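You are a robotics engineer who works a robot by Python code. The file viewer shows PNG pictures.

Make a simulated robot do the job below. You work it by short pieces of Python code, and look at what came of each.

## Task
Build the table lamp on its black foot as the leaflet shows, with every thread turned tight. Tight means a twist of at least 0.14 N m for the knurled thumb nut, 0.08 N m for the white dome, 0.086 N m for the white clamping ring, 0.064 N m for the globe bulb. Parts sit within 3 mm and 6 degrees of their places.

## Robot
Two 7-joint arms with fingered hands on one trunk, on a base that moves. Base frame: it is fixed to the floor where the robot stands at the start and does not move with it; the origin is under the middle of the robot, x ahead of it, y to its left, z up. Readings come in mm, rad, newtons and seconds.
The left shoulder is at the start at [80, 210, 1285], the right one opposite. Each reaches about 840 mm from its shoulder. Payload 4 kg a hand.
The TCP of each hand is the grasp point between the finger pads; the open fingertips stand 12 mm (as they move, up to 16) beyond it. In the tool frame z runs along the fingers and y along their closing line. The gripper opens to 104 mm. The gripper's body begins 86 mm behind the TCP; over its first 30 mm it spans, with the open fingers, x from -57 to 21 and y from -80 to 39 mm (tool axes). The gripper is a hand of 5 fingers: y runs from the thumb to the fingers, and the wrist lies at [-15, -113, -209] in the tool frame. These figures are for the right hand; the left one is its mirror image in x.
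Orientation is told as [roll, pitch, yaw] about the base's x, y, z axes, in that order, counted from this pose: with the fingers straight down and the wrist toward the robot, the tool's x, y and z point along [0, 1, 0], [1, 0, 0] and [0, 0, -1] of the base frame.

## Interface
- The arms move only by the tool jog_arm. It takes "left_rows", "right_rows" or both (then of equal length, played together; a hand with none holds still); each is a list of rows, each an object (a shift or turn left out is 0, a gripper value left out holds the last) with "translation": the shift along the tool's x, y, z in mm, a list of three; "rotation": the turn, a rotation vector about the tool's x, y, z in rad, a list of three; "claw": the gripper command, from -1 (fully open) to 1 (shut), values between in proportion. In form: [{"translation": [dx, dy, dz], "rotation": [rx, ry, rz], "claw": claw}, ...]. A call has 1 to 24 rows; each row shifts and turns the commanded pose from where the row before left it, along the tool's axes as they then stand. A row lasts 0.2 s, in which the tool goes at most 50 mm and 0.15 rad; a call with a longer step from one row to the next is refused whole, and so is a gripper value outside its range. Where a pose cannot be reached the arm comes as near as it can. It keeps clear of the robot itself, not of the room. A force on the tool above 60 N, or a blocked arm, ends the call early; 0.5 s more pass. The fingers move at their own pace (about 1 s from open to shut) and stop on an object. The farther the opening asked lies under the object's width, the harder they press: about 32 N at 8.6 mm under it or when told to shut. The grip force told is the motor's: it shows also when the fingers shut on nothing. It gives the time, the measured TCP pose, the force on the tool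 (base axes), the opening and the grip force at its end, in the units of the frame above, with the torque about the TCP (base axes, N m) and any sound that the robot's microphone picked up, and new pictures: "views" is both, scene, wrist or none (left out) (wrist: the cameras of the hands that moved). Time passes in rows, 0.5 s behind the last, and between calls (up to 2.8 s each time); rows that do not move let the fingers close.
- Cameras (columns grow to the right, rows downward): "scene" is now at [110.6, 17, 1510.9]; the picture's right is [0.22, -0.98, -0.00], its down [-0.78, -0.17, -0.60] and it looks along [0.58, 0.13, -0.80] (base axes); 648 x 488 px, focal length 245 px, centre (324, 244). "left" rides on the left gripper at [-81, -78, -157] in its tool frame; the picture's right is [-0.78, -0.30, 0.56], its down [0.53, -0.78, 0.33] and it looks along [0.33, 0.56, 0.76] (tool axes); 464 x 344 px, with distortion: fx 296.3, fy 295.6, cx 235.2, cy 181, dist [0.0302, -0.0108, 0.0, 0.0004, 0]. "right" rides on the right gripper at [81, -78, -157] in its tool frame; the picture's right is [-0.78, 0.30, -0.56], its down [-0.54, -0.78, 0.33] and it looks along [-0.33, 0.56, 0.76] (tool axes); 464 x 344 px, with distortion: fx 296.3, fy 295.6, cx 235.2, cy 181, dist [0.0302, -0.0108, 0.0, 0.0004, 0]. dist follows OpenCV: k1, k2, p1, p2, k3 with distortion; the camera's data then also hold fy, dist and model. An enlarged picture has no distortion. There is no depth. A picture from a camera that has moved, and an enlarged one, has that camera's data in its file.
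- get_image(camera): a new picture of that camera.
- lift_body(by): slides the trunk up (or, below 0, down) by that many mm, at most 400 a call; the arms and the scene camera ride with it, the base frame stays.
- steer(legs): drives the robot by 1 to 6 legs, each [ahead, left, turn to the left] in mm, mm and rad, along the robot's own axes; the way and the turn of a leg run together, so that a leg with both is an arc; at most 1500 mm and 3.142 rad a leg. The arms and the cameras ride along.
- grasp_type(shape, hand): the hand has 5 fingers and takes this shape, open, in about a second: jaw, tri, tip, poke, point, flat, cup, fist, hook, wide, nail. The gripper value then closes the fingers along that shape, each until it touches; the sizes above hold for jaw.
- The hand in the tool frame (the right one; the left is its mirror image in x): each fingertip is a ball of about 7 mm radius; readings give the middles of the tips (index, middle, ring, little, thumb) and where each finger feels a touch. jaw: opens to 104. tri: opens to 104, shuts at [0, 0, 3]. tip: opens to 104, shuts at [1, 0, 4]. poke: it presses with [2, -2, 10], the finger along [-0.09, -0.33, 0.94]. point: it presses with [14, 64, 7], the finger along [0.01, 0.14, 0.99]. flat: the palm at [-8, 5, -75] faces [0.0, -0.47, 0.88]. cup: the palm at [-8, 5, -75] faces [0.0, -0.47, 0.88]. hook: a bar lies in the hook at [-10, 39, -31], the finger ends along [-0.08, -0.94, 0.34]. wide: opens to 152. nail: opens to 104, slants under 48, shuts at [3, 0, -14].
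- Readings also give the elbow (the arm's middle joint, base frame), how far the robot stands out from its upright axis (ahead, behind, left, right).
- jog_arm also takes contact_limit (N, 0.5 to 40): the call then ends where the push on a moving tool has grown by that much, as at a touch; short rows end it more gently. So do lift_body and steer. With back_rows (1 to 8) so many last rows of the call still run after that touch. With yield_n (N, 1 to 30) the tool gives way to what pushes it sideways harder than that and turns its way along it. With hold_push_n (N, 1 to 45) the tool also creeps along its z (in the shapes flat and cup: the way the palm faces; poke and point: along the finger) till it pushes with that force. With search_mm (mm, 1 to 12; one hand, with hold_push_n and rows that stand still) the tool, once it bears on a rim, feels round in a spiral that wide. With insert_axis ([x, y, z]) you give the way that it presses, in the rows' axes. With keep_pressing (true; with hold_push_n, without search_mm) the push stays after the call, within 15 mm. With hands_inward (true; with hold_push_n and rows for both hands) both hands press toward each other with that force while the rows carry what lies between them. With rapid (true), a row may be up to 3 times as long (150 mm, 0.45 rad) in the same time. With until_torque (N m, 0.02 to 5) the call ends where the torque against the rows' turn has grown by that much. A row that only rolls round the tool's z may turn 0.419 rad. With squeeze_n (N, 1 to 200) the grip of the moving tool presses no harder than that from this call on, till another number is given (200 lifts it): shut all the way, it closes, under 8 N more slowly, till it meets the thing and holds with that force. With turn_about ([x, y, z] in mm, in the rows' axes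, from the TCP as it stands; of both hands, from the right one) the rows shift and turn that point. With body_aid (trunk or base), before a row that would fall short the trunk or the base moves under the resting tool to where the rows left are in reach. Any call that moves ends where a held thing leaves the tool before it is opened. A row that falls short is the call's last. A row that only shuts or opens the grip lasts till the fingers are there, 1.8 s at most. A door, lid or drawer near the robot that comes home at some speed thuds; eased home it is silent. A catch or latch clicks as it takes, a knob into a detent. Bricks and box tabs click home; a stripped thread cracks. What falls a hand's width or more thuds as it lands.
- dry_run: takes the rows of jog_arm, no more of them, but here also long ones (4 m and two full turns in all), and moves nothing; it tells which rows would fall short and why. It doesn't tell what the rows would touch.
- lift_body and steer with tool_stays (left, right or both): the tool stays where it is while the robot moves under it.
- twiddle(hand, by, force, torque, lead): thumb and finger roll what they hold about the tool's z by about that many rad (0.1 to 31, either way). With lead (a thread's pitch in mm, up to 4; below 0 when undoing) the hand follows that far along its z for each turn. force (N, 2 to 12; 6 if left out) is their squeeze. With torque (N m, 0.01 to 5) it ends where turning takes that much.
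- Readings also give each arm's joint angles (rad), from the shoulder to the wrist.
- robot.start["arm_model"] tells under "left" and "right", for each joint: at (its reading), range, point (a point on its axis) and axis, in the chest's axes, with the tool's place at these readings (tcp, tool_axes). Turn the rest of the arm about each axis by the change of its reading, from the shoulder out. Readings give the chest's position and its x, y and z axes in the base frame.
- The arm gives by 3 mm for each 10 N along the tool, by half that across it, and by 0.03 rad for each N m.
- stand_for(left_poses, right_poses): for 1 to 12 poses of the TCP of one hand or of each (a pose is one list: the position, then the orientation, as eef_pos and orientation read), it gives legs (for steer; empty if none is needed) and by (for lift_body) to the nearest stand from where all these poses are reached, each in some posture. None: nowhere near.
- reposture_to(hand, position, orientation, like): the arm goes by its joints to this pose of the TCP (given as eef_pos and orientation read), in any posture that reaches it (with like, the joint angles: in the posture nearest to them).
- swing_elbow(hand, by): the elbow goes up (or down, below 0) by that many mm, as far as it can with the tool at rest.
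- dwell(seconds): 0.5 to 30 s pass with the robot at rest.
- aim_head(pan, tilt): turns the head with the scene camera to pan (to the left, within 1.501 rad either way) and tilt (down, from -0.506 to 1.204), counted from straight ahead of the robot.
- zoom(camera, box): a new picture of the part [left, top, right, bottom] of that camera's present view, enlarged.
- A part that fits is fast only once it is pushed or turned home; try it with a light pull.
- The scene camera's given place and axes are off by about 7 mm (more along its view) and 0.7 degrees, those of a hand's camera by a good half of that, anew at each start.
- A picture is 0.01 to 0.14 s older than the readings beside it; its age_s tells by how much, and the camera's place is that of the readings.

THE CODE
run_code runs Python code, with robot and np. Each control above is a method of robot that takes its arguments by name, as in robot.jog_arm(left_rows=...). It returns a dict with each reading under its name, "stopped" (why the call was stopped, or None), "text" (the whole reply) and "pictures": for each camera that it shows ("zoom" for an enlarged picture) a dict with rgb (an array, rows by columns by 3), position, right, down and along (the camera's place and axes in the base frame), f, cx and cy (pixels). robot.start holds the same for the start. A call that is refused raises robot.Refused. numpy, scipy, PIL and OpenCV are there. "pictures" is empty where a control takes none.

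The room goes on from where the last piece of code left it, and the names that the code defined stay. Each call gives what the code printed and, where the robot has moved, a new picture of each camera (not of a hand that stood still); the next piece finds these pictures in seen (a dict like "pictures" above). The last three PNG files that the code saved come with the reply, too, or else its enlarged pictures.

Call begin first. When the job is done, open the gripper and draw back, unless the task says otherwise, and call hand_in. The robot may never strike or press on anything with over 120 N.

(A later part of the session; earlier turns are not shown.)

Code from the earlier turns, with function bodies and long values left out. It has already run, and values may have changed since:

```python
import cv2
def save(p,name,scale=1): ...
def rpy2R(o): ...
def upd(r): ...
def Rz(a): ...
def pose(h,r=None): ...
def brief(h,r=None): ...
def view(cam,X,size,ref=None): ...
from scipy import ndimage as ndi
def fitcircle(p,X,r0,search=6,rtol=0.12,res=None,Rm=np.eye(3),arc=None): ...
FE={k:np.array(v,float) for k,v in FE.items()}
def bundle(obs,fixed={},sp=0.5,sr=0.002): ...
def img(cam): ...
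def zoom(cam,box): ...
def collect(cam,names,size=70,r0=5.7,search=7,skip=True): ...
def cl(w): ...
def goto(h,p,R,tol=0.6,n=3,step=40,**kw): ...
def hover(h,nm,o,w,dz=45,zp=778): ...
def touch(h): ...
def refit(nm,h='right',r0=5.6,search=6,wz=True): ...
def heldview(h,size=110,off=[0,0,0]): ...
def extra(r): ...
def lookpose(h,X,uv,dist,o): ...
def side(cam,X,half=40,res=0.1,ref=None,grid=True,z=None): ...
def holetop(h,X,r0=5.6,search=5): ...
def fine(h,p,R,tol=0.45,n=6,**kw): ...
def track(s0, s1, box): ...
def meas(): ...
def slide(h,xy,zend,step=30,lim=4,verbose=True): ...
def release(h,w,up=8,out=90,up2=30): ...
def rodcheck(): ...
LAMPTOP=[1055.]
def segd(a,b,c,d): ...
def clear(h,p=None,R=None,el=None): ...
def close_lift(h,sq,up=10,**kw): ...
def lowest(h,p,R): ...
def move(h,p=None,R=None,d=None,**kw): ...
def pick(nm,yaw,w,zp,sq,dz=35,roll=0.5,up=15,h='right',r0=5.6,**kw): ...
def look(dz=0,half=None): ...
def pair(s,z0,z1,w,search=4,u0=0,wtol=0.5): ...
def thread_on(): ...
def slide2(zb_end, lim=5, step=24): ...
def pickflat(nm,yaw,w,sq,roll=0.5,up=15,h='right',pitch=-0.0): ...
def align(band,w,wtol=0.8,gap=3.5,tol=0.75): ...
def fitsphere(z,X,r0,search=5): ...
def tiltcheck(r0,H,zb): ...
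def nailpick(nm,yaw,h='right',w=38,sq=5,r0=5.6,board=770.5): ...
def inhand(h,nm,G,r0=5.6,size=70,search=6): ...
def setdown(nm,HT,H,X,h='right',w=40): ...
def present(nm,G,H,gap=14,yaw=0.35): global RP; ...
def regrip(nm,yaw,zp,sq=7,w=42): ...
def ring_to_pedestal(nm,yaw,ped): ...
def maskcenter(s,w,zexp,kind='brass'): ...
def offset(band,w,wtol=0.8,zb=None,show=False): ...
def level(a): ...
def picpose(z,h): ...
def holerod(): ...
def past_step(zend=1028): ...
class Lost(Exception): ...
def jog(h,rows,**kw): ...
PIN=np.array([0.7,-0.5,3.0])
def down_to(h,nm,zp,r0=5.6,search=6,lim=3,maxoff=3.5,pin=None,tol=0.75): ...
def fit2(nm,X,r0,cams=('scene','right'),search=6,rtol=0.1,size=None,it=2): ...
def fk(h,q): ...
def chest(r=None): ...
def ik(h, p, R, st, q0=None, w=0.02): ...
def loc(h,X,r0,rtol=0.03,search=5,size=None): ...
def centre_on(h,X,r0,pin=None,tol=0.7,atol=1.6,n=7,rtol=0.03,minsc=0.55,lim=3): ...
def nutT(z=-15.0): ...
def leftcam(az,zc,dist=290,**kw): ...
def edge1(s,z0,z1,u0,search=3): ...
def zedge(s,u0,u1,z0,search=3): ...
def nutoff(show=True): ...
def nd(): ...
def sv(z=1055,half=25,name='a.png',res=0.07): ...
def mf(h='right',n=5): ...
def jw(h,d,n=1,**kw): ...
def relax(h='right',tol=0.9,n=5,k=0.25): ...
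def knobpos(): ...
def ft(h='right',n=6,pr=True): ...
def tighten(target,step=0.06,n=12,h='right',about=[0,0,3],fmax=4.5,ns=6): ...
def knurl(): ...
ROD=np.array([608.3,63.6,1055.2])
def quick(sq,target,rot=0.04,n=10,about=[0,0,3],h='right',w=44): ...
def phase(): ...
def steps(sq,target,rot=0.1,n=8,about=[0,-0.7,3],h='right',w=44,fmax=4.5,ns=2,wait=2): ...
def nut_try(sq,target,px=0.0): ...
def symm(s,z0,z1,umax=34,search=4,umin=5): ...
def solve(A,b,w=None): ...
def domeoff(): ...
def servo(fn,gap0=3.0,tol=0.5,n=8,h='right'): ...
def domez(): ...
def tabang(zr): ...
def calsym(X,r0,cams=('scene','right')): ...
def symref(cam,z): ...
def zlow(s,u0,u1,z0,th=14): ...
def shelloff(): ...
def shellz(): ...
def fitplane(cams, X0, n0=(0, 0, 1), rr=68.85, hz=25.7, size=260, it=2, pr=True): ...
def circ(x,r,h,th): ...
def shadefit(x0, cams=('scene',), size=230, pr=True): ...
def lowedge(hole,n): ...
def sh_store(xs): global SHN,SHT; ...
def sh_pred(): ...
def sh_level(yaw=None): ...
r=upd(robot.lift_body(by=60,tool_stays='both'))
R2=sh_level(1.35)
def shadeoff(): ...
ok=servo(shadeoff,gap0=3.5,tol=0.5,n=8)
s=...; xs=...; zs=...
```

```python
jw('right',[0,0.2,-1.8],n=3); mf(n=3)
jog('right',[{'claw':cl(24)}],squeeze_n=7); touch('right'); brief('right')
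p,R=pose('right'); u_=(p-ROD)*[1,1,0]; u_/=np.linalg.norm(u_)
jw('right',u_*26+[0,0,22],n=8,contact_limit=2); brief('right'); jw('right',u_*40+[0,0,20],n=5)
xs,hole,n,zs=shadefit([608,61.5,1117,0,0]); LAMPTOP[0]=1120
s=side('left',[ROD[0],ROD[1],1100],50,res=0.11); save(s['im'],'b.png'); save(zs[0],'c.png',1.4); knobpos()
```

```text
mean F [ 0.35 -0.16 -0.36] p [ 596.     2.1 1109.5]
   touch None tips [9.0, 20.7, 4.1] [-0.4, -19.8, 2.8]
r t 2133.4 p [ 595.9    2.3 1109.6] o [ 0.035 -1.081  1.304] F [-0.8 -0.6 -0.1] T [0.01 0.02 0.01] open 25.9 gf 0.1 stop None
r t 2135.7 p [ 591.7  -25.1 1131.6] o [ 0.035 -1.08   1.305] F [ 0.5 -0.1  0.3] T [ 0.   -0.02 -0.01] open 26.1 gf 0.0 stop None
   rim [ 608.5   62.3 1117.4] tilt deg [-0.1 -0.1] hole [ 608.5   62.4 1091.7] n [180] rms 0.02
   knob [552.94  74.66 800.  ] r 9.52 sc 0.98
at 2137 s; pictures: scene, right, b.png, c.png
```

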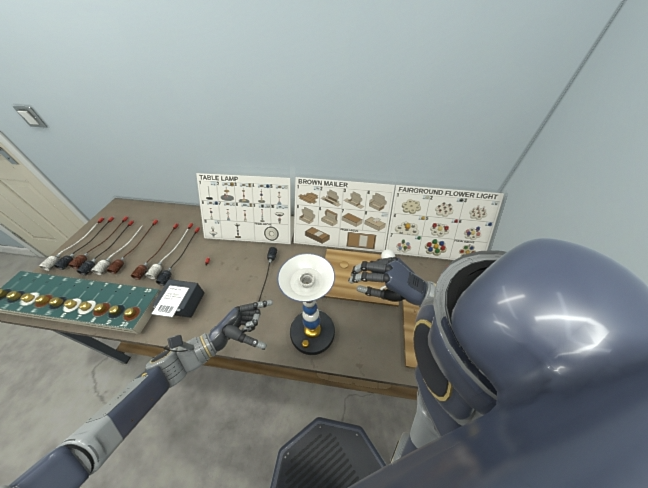

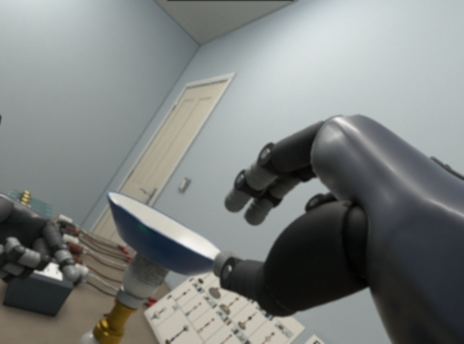

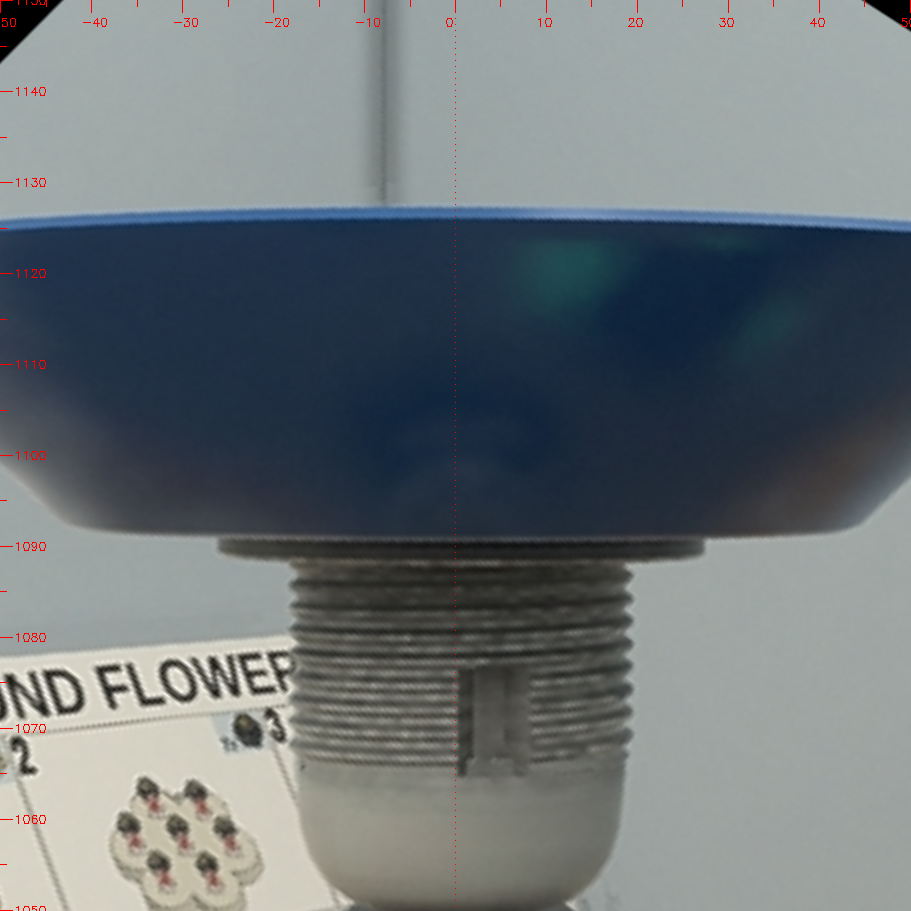

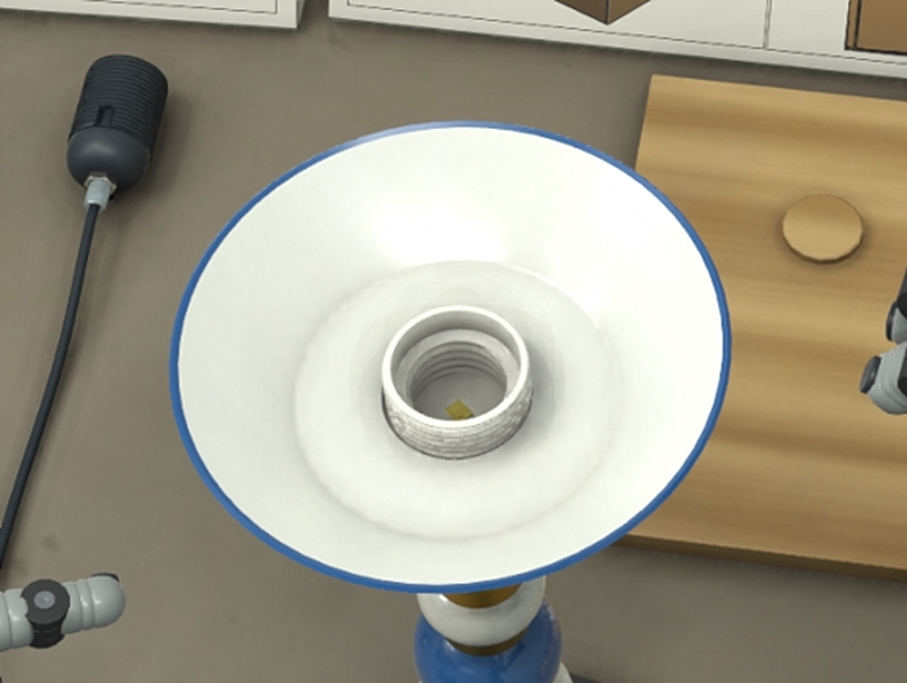

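```python
move('right',p=[640,-150,1150],R=[0,-0.6,1.0],step=20,quiet=True); clear('right')
upd(robot.grasp_type(shape='tip',hand='right')); jog('right',[{'claw':cl(58)}])
move('right',p=[720,-230,1000],R=[0,-0.5,0.3],step=20,quiet=True); clear('right')
r=upd(robot.lift_body(by=-125,tool_stays='both')); extra(r)
XR=FE['cring'].copy()
move('right',p=[735,-270,815],R=[0,-0.65,0.1],step=15,quiet=True); clear('right')
a=side('right',XR-[0,0,6],36,res=0.07); print(a['p']['position']); save(a['im'],'a.png')
b=side('left',XR-[0,0,6],36,res=0.08); save(b['im'],'b.png'); print(b['p']['position'])
save(view('scene',XR,90),'c.png',1.4)
```

```text
clr rod: forearm 261 wrist 317 cam 322 palm 254 | elbow [ 369. -146. 1102.] wrist [ 539. -338. 1258.] q [ 0.57  0.06  1.    2.02  1.35 -1.96 -1.16]
   clr rod: forearm 304 wrist 292 cam 232 palm 284 | elbow [ 263. -172. 1121.] wrist [ 536. -301. 1129.] q [ 0.56 -0.3   0.67  1.77  1.2  -0.84 -1.21]
   clr rod: forearm 306 wrist 307 cam 238 palm 311 | elbow [ 269. -160.  993.] wrist [ 521. -305.  911.] q [ 0.68 -0.27  0.57  1.46  1.73 -0.62 -1.78]
[ 576.193 -203.603  885.127]
[ 428.364  289.466 1100.171]
at 2149 s; pictures: scene, right, a.png, b.png, c.png
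```

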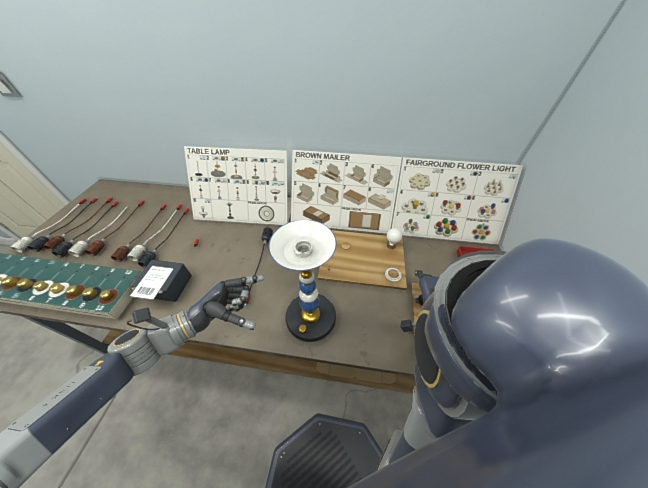

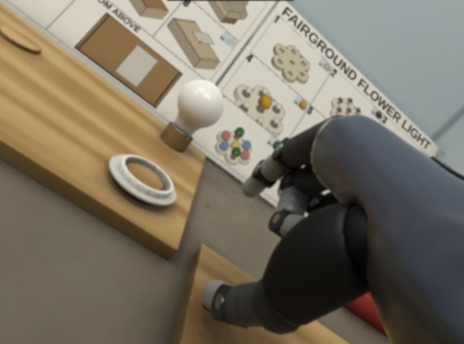

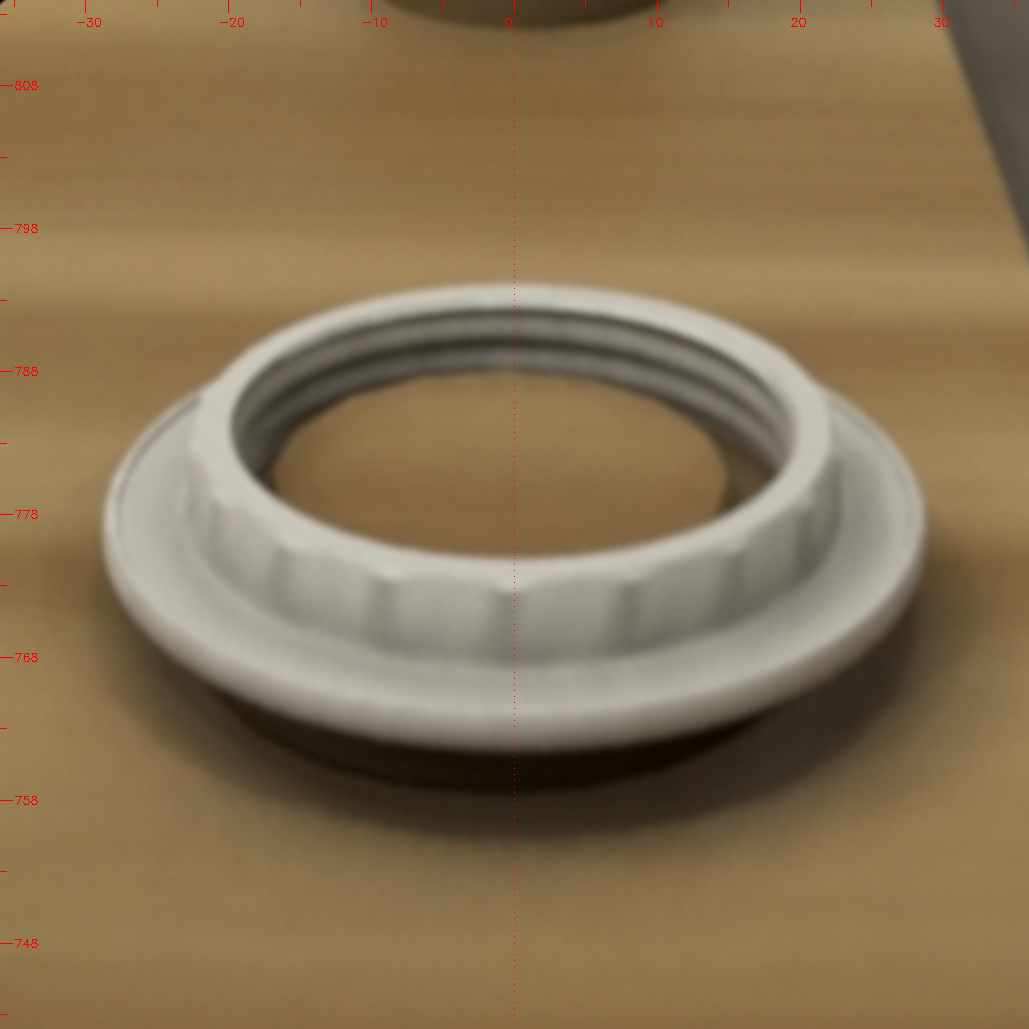

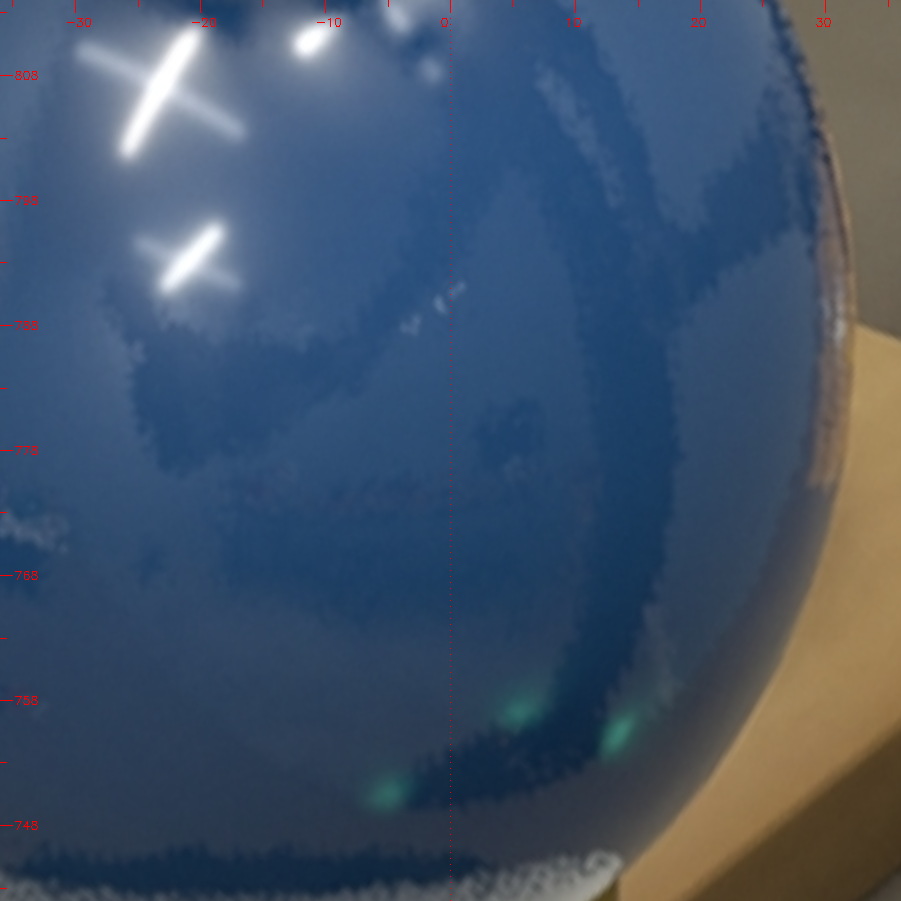

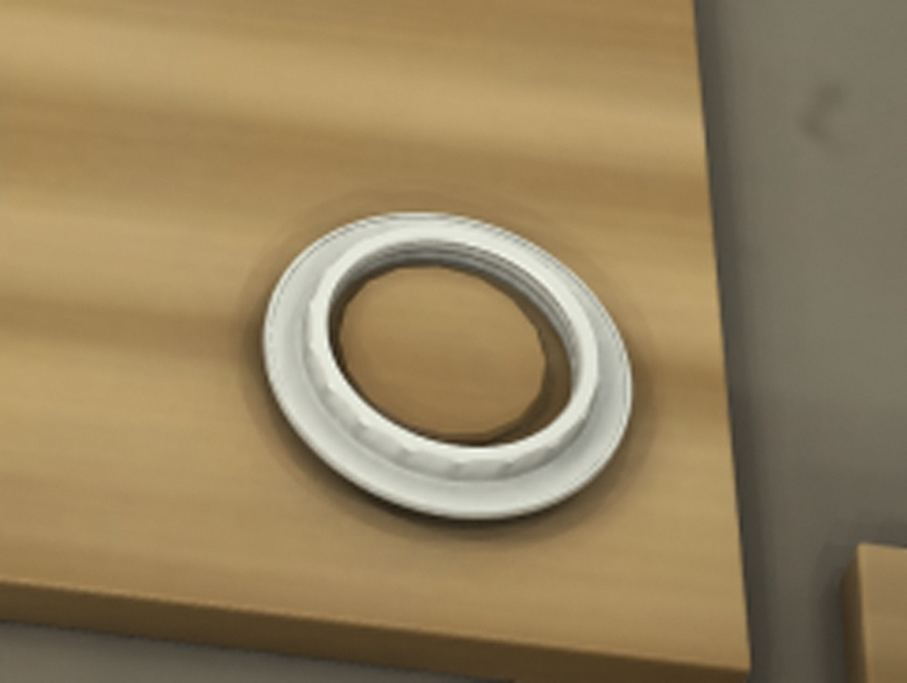

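```python
Rt=rpy2R([0,0,0.3]); jog('right',[{'claw':cl(67)}]); tg=np.array([XR[0],XR[1],779.0])-Rt@np.array([0.5,-0.6,3.5])
move('right',p=[760,-240,860],R=[0,-0.3,0.2],step=15,quiet=True)
move('right',p=tg+[0,0,28],R=Rt,step=12,quiet=True); clear('right')
f=loc('right',XR,19.5); d=f['T']-[0.5,-0.6,3.5-5.4-4]; print(f['X'].round(1),d.round(1),f['r'],f['score'])
r=jog('right',[{'translation':(d*[0.8,0.8,1]/7).tolist()}]*7,contact_limit=2.5); brief('right'); touch('right')
ok,f=centre_on('right',XR,19.5,pin=np.array([0.4,-0.8,3]),tol=0.7,atol=1.2); print(ok)
r=jog('right',[{'translation':[0,0,0.7]}]*10,contact_limit=1.8); brief('right'); touch('right')
f=loc('right',XR,19.5); print(f['T'].round(1),f['r'],f['score']); save(view('right',XR,110),'a.png',1.6); save(view('scene',XR,130),'b.png',1.4)
```

```text
clr rod: forearm 205 wrist 269 cam 195 palm 280 | elbow [ 411. -140.  982.] wrist [ 691. -251. 1018.] q [ 0.5   0.22  0.62  1.45  0.3  -1.14 -0.76]
[ 793.3 -202.3  784.4] [ 1.8 -0.5 29. ] 19.503854977591626 0.9945111274719238
r t 2154.9 p [ 793.9 -202.3  783.6] o [-0.005 -0.002  0.302] F [ 0.2 -0.4 -0.5] T [ 0.    0.   -0.01] open 70.8 gf 0.0 stop stopped in row 7 (right hand): the force on the tool changed by as much as was asked; the commanded pose now lies on the row's line, as far along as the tool got
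   touch None tips [0.4, 42.3, 3.3] [0.4, -43.2, 2.8]
   tool-frame off [ 1.3  0.  -4.8] r 19.50 sc 0.99
   tool-frame off [ 1.3  0.1 -4.8] r 19.50 sc 0.99
   tool-frame off [-0.4 -1.2 -4.7] r 19.52 sc 0.98
True
r t 2157.0 p [ 794.3 -200.   783.3] o [-0.003 -0.002  0.302] F [-0.9  0.1  0.5] T [ 0.04  0.   -0.01] open 70.6 gf 0.1 stop stopped in row 3 (right hand): the force on the tool changed by as much as was asked; the commanded pose now lies on the row's line, as far along as the tool got
   touch [[3.0, 46.3, 12.0], None, None, None, None] tips [0.4, 42.3, 3.3] [0.4, -43.2, 2.8]
[-0.6 -1.8 -1.8] 19.5331074896759 0.9817304611206055
at 2157 s; pictures: scene, right, a.png, b.png
```

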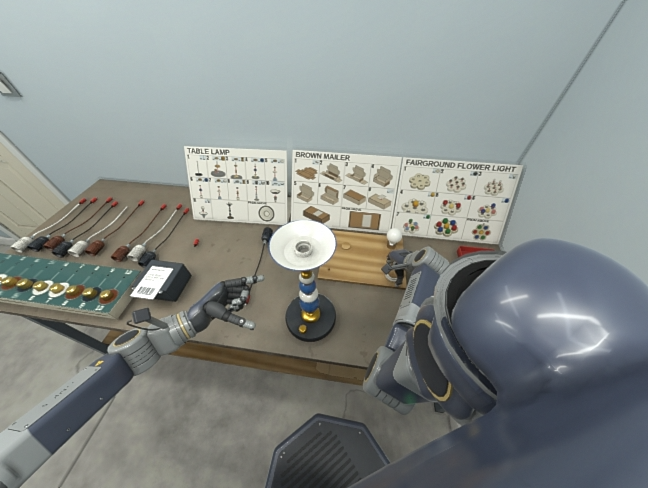

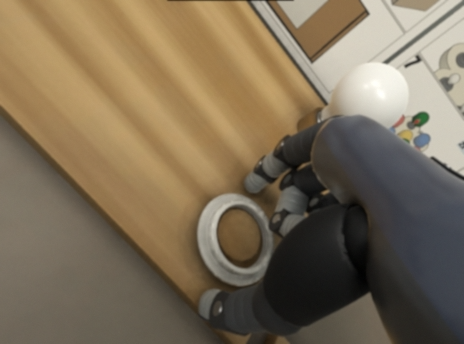

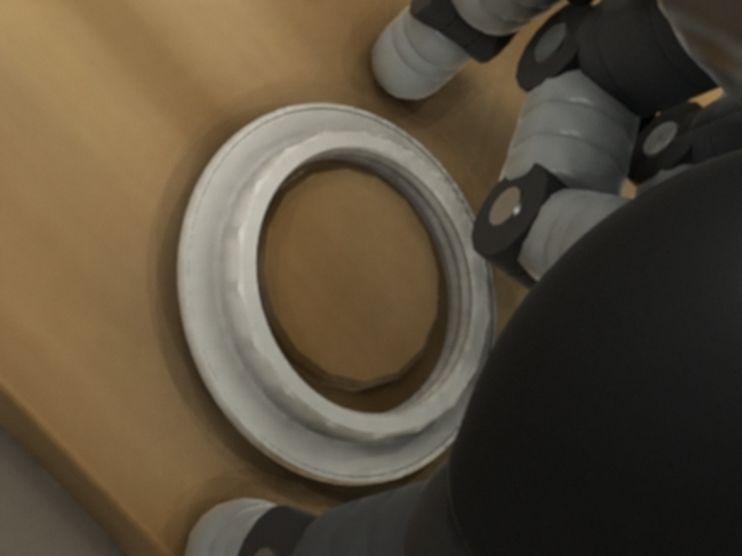

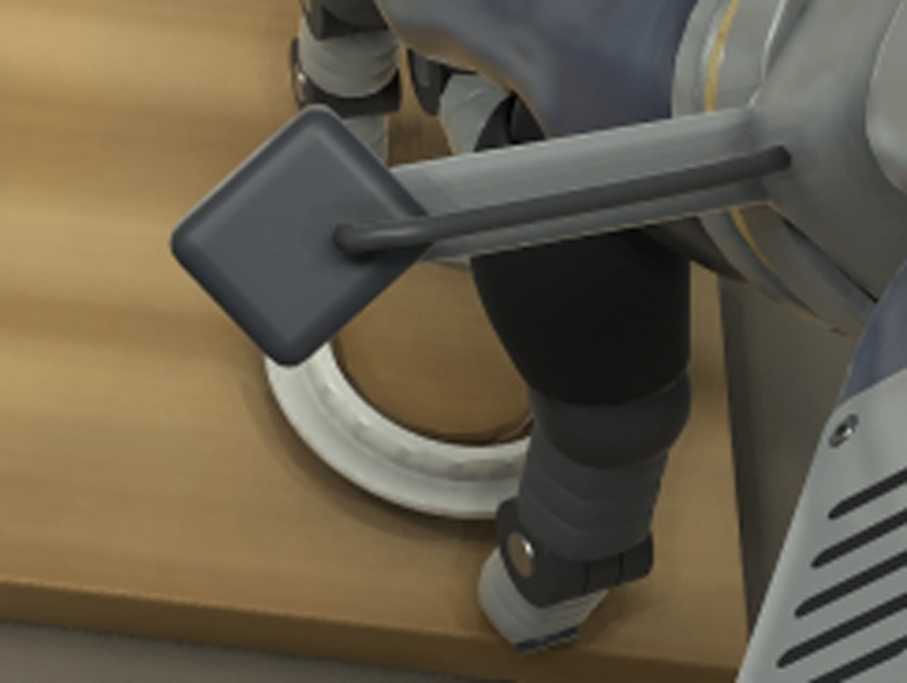

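```python
brief('right'); touch('right'); print(XR, PIN)
```

```text
r t 2157.0 p [ 794.3 -200.   783.3] o [-0.003 -0.002  0.302] F [-0.9  0.1  0.5] T [ 0.04  0.   -0.01] open 70.6 gf 0.1 stop stopped in row 3 (right hand): the force on the tool changed by as much as was asked; the commanded pose now lies on the row's line, as far along as the tool got
   touch [[3.0, 46.3, 12.0], None, None, None, None] tips [0.4, 42.3, 3.3] [0.4, -43.2, 2.8]
[ 793.514 -202.57   784.372] [ 0.7 -0.5  3. ]
at 2157 s; pictures: none, as the robot has not moved
```

```python
z=view('right',XR,130); save(z['rgb'],'a.png')
z2=view('scene',XR,200); save(z2['rgb'],'b.png')
```

```text
at 2157 s; pictures: a.png, b.png
```

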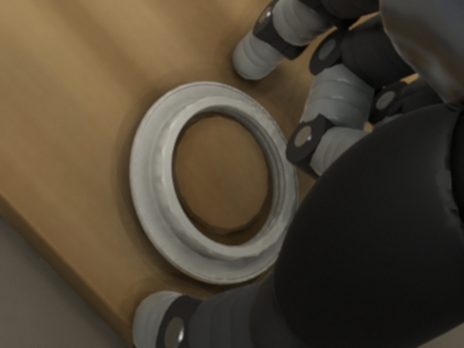

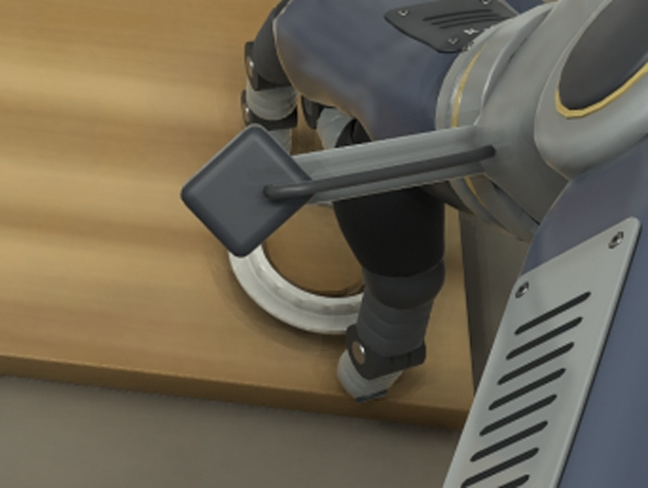

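```python
z=view('right',XR,80); save(z['rgb'],'a.png',2)
z2=view('scene',XR,110); save(z2['rgb'],'b.png',1.5)
f=loc('right',XR,19.5); print(f['T'].round(1),f['X'].round(1),f['r'],f['score'])
fs=fitcircle(z2,XR,19.5,search=6,rtol=0.05,arc=(np.pi*0.45,np.pi*1.15)); print(fs['X'],fs['r'],fs['score'])
h_=400; save(np.hstack([cv2.resize(f['vis'],(h_,h_)),cv2.resize(fs['vis'],(h_,h_))]),'c.png')
```

```text
[-0.6 -1.8 -1.8] [ 793.6 -202.1  784.4] 19.533165417609297 0.9816350340843201
[ 792.622 -201.961  784.372] 18.42828811763751 0.883070170879364
at 2157 s; pictures: a.png, b.png, c.png
```

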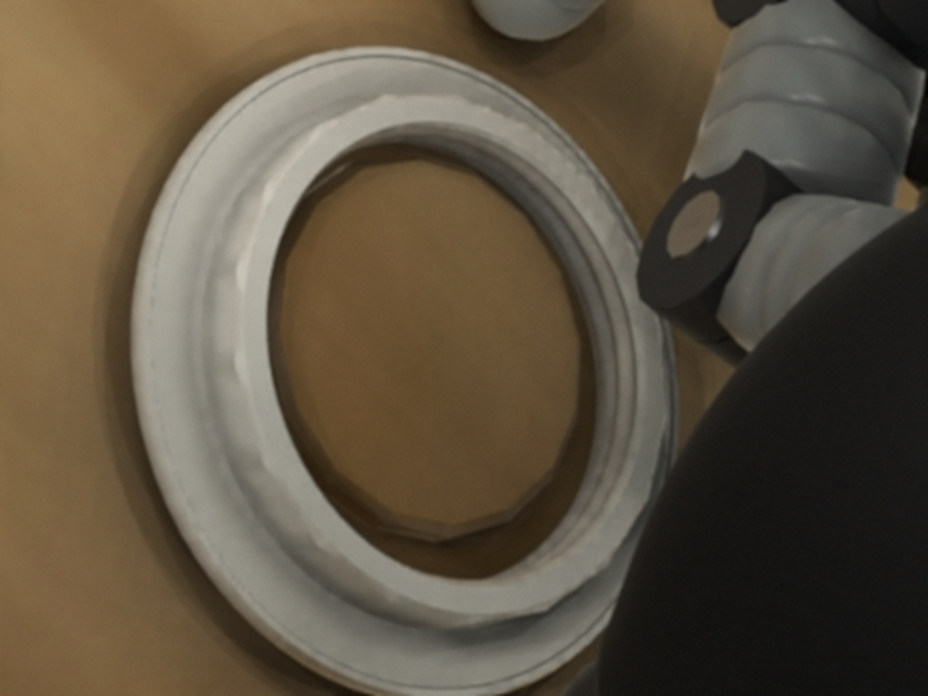

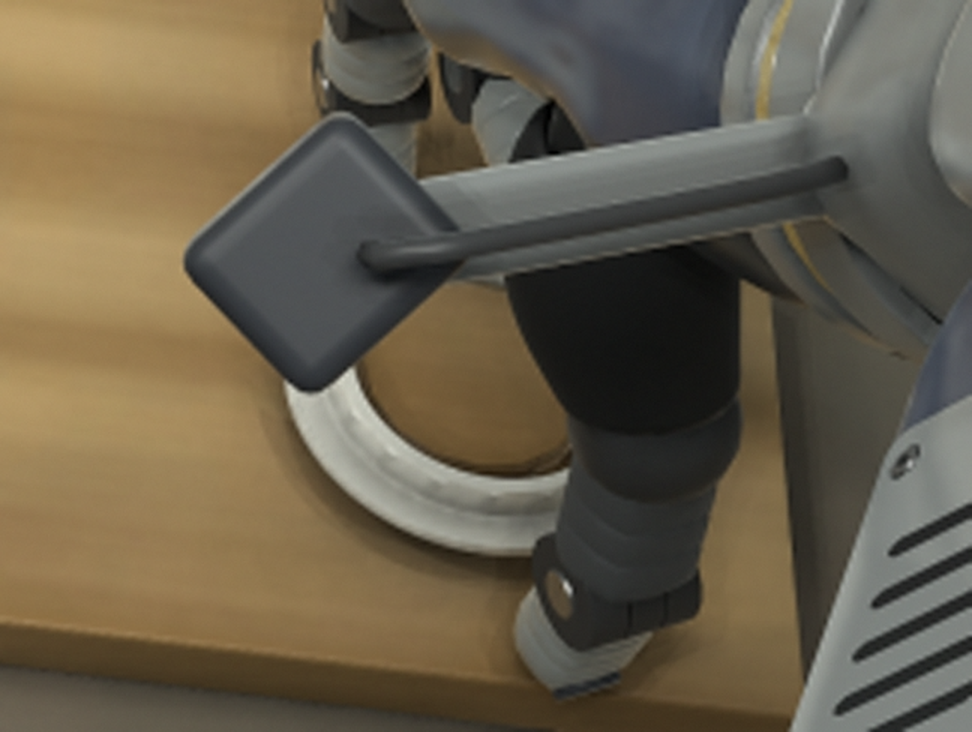

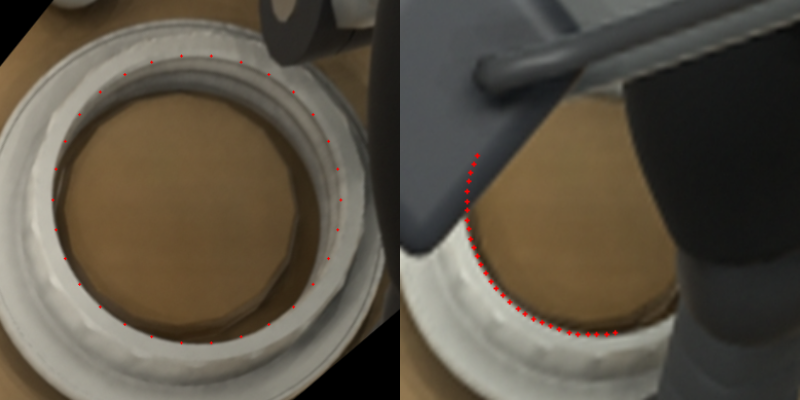

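```python
jog('right',[{'translation':[-0.9,-1.0,-0.3]}],contact_limit=3); brief('right')
f=loc('right',XR,19.5); print(f['T'].round(1))
jog('right',[{'claw':cl(64)}]); brief('right'); touch('right')
f=loc('right',XR,19.5); print(f['T'].round(1),f['X'].round(1))
```

```text
r t 2157.5 p [ 791.7 -202.5  784.4] o [-0.005 -0.002  0.302] F [-0.3  0.8 -1.2] T [0.01 0.02 0.01] open 71.2 gf 0.0 stop None
[ 0.8  0.1 -1. ]
r t 2158.4 p [ 791.8 -202.3  784.6] o [-0.005 -0.002  0.302] F [-0.7  0.6  0.5] T [ 0.04 -0.02  0.04] open 66.3 gf 0.1 stop None
   touch None tips [-0.6, 40.8, 4.0] [-0.9, -40.6, 3.4]
[ 0.7 -0.1 -0.8] [ 793.8 -203.2  784.4]
at 2158 s; pictures: scene, right, 3807_zoom.png, 3810_zoom.png
```

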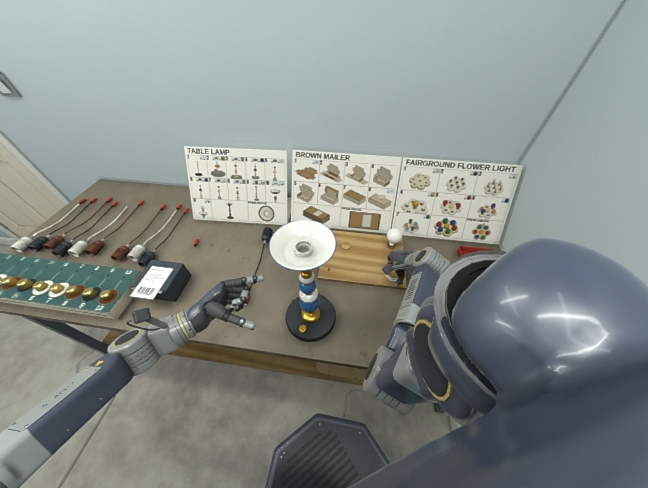

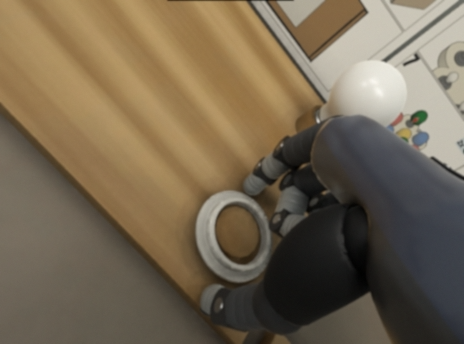

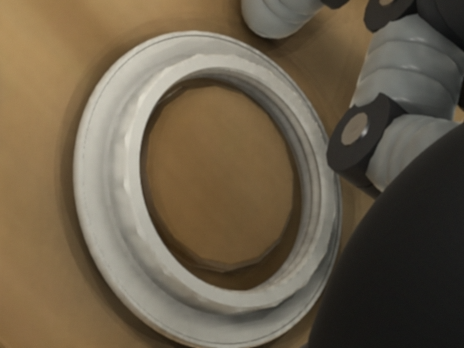

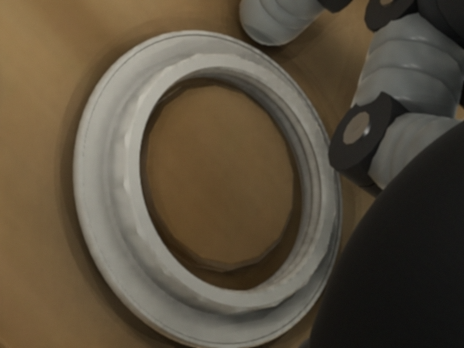

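```python
r=jog('right',[{'claw':1}],squeeze_n=6); brief('right'); touch('right')
r=jog('right',[{},{},{}]); brief('right'); touch('right')
f=loc('right',XR,19.5); print(f['T'].round(1),f['X'].round(1))
z=view('right',XR,130); save(z['rgb'],'a.png',1.5)
```

```text
r t 2159.5 p [ 791.9 -202.4  784.6] o [-0.005 -0.002  0.302] F [0.2 0.1 0.6] T [0.04 0.01 0.  ] open 52.5 gf 6.2 stop None
   touch [[-0.2, 27.3, 4.8], None, None, None, [0.7, -28.8, 2.5]] tips [0.8, 33.3, 4.2] [0.1, -34.3, 2.7]
r t 2160.6 p [ 792.  -202.3  784.6] o [-0.005 -0.002  0.302] F [ 0.   0.  -0.3] T [ 0.02 -0.03  0.  ] open 51.8 gf 6.5 stop None
   touch [[0.1, 27.6, 4.2], None, None, None, [-0.3, -29.5, 2.6]] tips [0.8, 33.3, 4.2] [0.1, -34.3, 2.7]
[ 0.5 -0.9 -0.8] [ 793.  -203.6  784.4]
at 2161 s; pictures: scene, right, a.png
```

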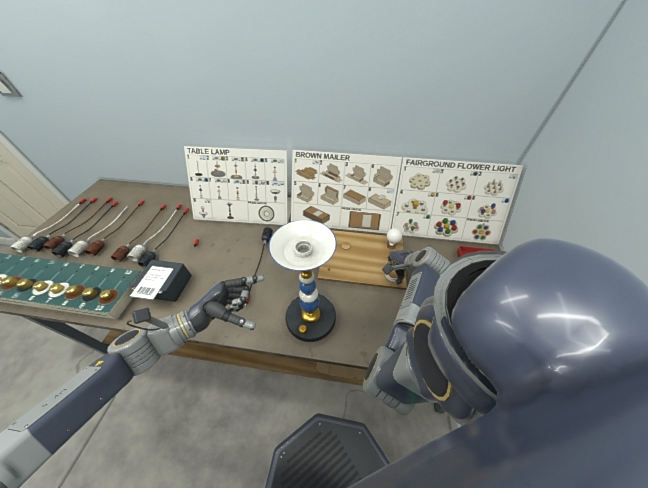

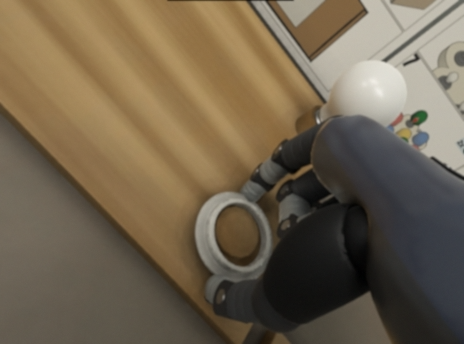

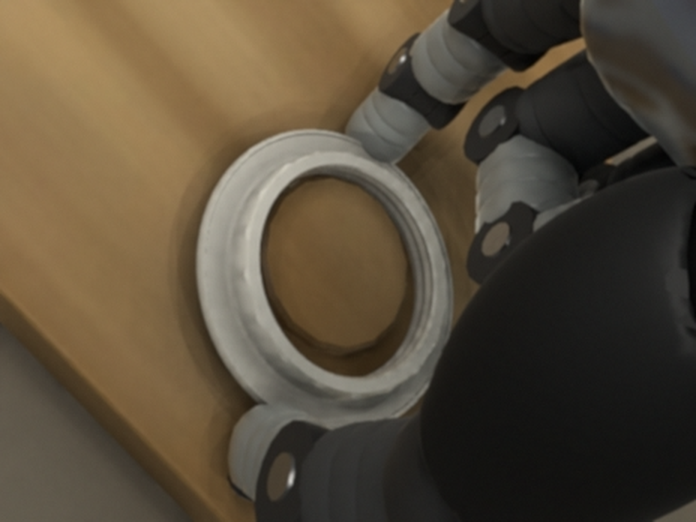

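```python
def ringfit(h='right',T0=None):
    # ring's top inner circle + flange edge in the tool frame
    p,R=pose(h); T0=RT if T0 is None else T0
    z=view(h,p+R@T0,110); pp,RR=picpose(z,h); X=pp+RR@T0
    f=fitcircle(z,X,19.5,search=4,rtol=0.03,res=0.12); T=RR.T@(f['X']-pp)
    print('   ring T',T.round(2),'r %.2f sc %.2f'%(f['r'],f['score'])); return z,f,T
RT=np.array([0.5,-0.9,-0.8])
move('right',d=[0,0,10],step=3); touch('right')
upd(robot.dwell(seconds=1.5)); brief('right')
z,f,T=ringfit(); save(z['rgb'],'a.png',1.5)
upd(robot.dwell(seconds=5)); brief('right'); touch('right')
z,f,T=ringfit(); save(z['rgb'],'b.png',1.5)
```

```text
r t 2161.7 p [ 793.1 -201.5  794.1] o [-0.005 -0.002  0.302] F [-0.1 -0.5  0.5] T [-0.    0.01 -0.02] open 51.7 gf 5.5 stop None
   touch [[-0.1, 27.8, 4.2], None, None, None, [0.3, -29.0, 2.1]] tips [-0.3, 32.5, 3.2] [0.1, -34.3, 2.7]
r t 2163.2 p [ 793.1 -201.3  794. ] o [-0.005 -0.002  0.302] F [ 0.2 -0.1 -0.6] T [-0.05 -0.01 -0.02] open 51.9 gf 6.5 stop None
   ring T [ 0.67 -0.93 -0.8 ] r 19.62 sc 0.94
r t 2168.2 p [ 793.1 -201.3  794. ] o [-0.005 -0.002  0.302] F [-0.  -0.1 -0.4] T [ 0.01 -0.    0.02] open 51.9 gf 6.1 stop None
   touch [[-0.9, 28.0, 3.9], None, None, None, [1.3, -28.6, 3.3]] tips [-0.3, 32.5, 3.2] [0.1, -34.3, 2.7]
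   ring T [ 0.66 -0.95 -0.8 ] r 19.63 sc 0.93
at 2168 s; pictures: scene, right, a.png, b.png
```

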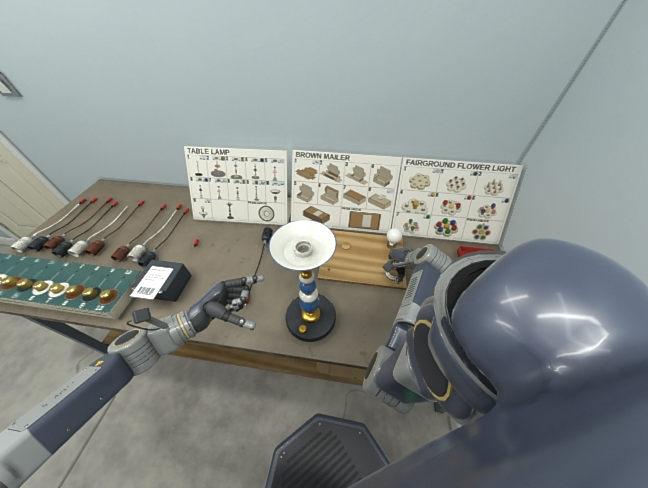

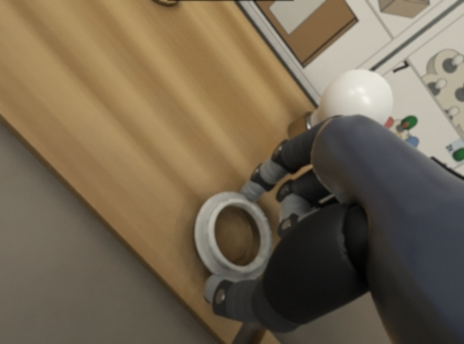

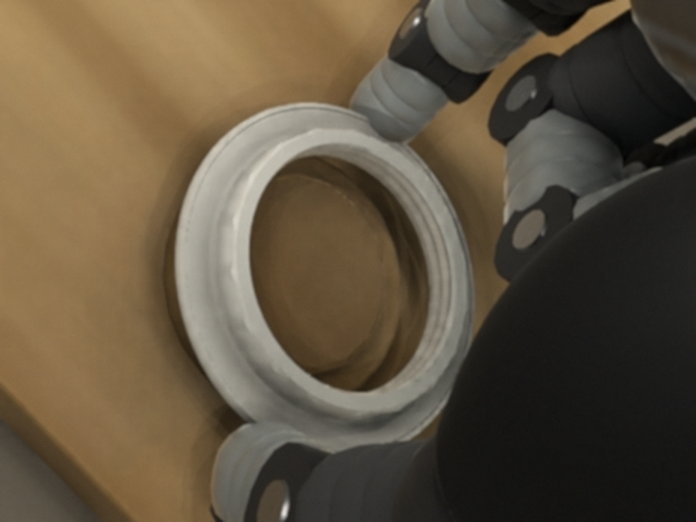

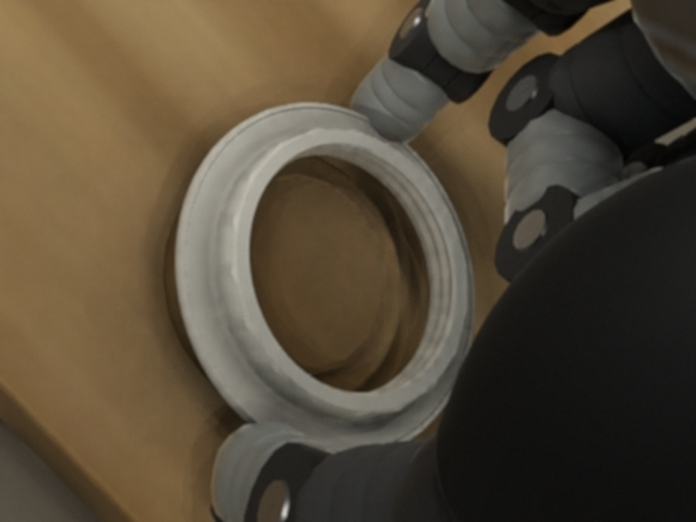

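```python
brief('left'); print(chest())
move('right',d=[0,0,30],step=6)
move('right',p=[690,-190,900],step=15); touch('right'); clear('right')
z,f,T=ringfit()
r=upd(robot.lift_body(by=80,tool_stays='left')); extra(r); brief('right'); brief('left')
move('right',p=[685,-170,1020],R=[0,0,0.9],step=15,astep=0.08); clear('right')
z,f,T=ringfit(); save(z['rgb'],'a.png',1.5); print(chest())
```

```text
l t 2168.2 p [ 523.8  161.8 1004.6] o [-1.448  0.004  0.137] F [ 0.3 -0.   0.5] T [-0.02  0.01 -0.01] open 98.7 gf 0.1 stop None
(array([ 167.291,  -61.981, 1276.9  ]), array([[ 0.737, -0.676,  0.002],
       [ 0.676,  0.737,  0.001],
       [-0.002,  0.   ,  1.   ]]))
r t 2169.5 p [ 793.  -203.1  824.8] o [-0.005 -0.002  0.302] F [-0.4 -0.2  0.5] T [ 0.02 -0.02  0.  ] open 51.9 gf 6.2 stop None
r t 2171.9 p [ 689.3 -187.9  898.7] o [-0.005 -0.002  0.302] F [-0.1 -0.3  0.1] T [-0.01 -0.03  0.  ] open 51.9 gf 5.9 stop None
   touch [[0.0, 28.1, 4.2], None, None, None, [1.4, -29.0, 3.1]] tips [-0.3, 32.5, 3.2] [0.1, -34.3, 2.7]
   clr rod: forearm 238 wrist 232 cam 166 palm 233 | elbow [ 322. -164.  984.] wrist [ 585. -235. 1108.] q [ 0.45 -0.09  0.59  2.02  0.39 -1.39 -0.54]
   ring T [ 0.7  -0.92 -0.8 ] r 19.63 sc 0.91
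r t 2173.8 p [ 688.6 -188.2  978.8] o [-0.003 -0.001  0.305] F [0.2 0.  0.4] T [ 0.   -0.02  0.  ] open 51.8 gf 5.8 stop None
l t 2173.8 p [ 523.8  162.1 1004.2] o [-1.453  0.002  0.137] F [ 0.6 -0.7  0.4] T [ 0.02  0.   -0.02] open 98.7 gf 0.1 stop None
r t 2175.9 p [ 686.4 -171.1 1020.1] o [0.002 0.001 0.894] F [-1.1  0.7 -0.6] T [ 0.01  0.   -0.02] open 51.8 gf 6.1 stop None
   clr rod: forearm 220 wrist 255 cam 228 palm 222 | elbow [ 415. -144. 1060.] wrist [ 628. -269. 1229.] q [ 0.57  0.22  0.63  1.94  0.53 -1.91 -1.12]
   ring T [ 0.89 -1.3  -0.8 ] r 19.68 sc 0.91
(array([ 166.802,  -62.087, 1355.8  ]), array([[ 0.737, -0.676,  0.002],
       [ 0.676,  0.737,  0.001],
       [-0.002,  0.001,  1.   ]]))
at 2176 s; pictures: scene, right, a.png
```

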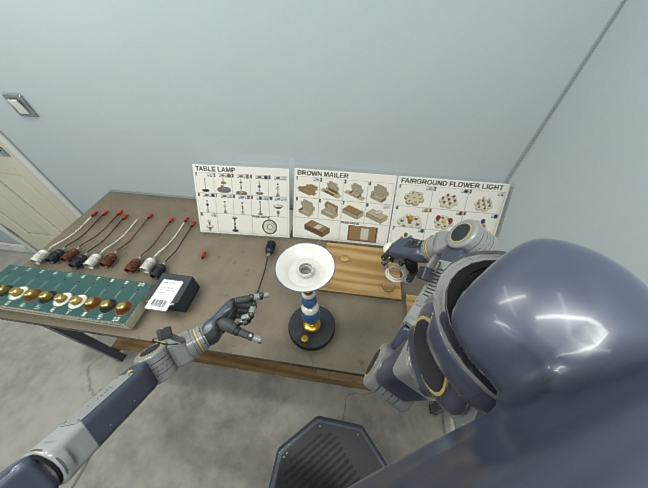

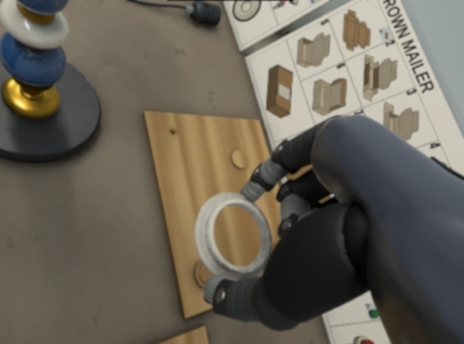

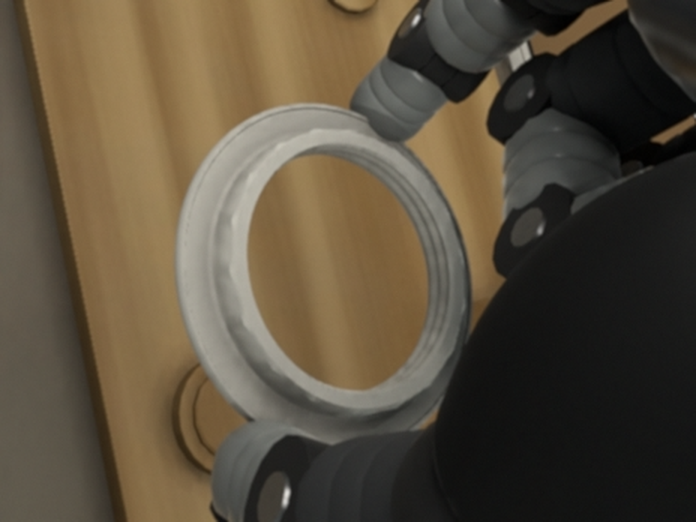

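```python
r=upd(robot.lift_body(by=75)); extra(r); brief('right'); brief('left')
move('right',p=[675,-130,1165],R=[0,0,1.1],step=15,astep=0.08); clear('right')
move('right',p=[ROD[0],ROD[1],1160],R=[0,0,1.38],step=12,astep=0.06); clear('right')
z,f,T=ringfit(); save(z['rgb'],'b.png',1.5); print(chest())
brief('left')
s=sv(1130,45,res=0.12)
```

```text
r t 2177.3 p [ 686.3 -170.7 1093.1] o [0.004 0.001 0.893] F [ 0.4 -0.6 -0.2] T [ 0.01 -0.   -0.02] open 51.8 gf 6.1 stop None
l t 2177.3 p [ 523.6  160.8 1079.7] o [-1.454  0.003  0.135] F [-0.3  0.6  0.2] T [-0.01 -0.02 -0.01] open 98.7 gf 0.1 stop None
r t 2179.0 p [ 675.6 -129.4 1167.3] o [-0.003  0.004  1.104] F [ 0.5 -0.3  0.2] T [ 0.01 -0.03  0.01] open 51.7 gf 5.4 stop None
   clr rod: forearm 265 wrist 285 cam 286 palm 223 | elbow [ 444. -220. 1148.] wrist [ 638. -236. 1377.] q [ 1.3   0.39 -0.34  2.02  0.86 -2.02 -0.8 ]
r t 2182.9 p [ 605.7   61.7 1159.5] o [-0.002 -0.006  1.377] F [-0.1  0.6 -0.8] T [-0.03  0.03  0.01] open 51.7 gf 6.4 stop None
   clr rod: forearm 185 wrist 159 cam 184 palm 96 | elbow [ 449. -182. 1145.] wrist [ 598.  -53. 1368.] q [ 0.87  0.34 -0.65  2.11  0.68 -1.8  -0.48]
   ring T [ 0.68 -1.13 -0.8 ] r 19.79 sc 0.66
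(array([ 168.234,  -62.084, 1431.3  ]), array([[ 0.737, -0.676,  0.002],
       [ 0.676,  0.737,  0.001],
       [-0.002,  0.   ,  1.   ]]))
l t 2182.9 p [ 523.3  161.2 1080.1] o [-1.452  0.004  0.137] F [-0.1 -1.2  0.1] T [-0.02  0.02 -0.03] open 98.7 gf 0.1 stop None
at 2183 s; pictures: scene, right, left, b.png, a.png
```

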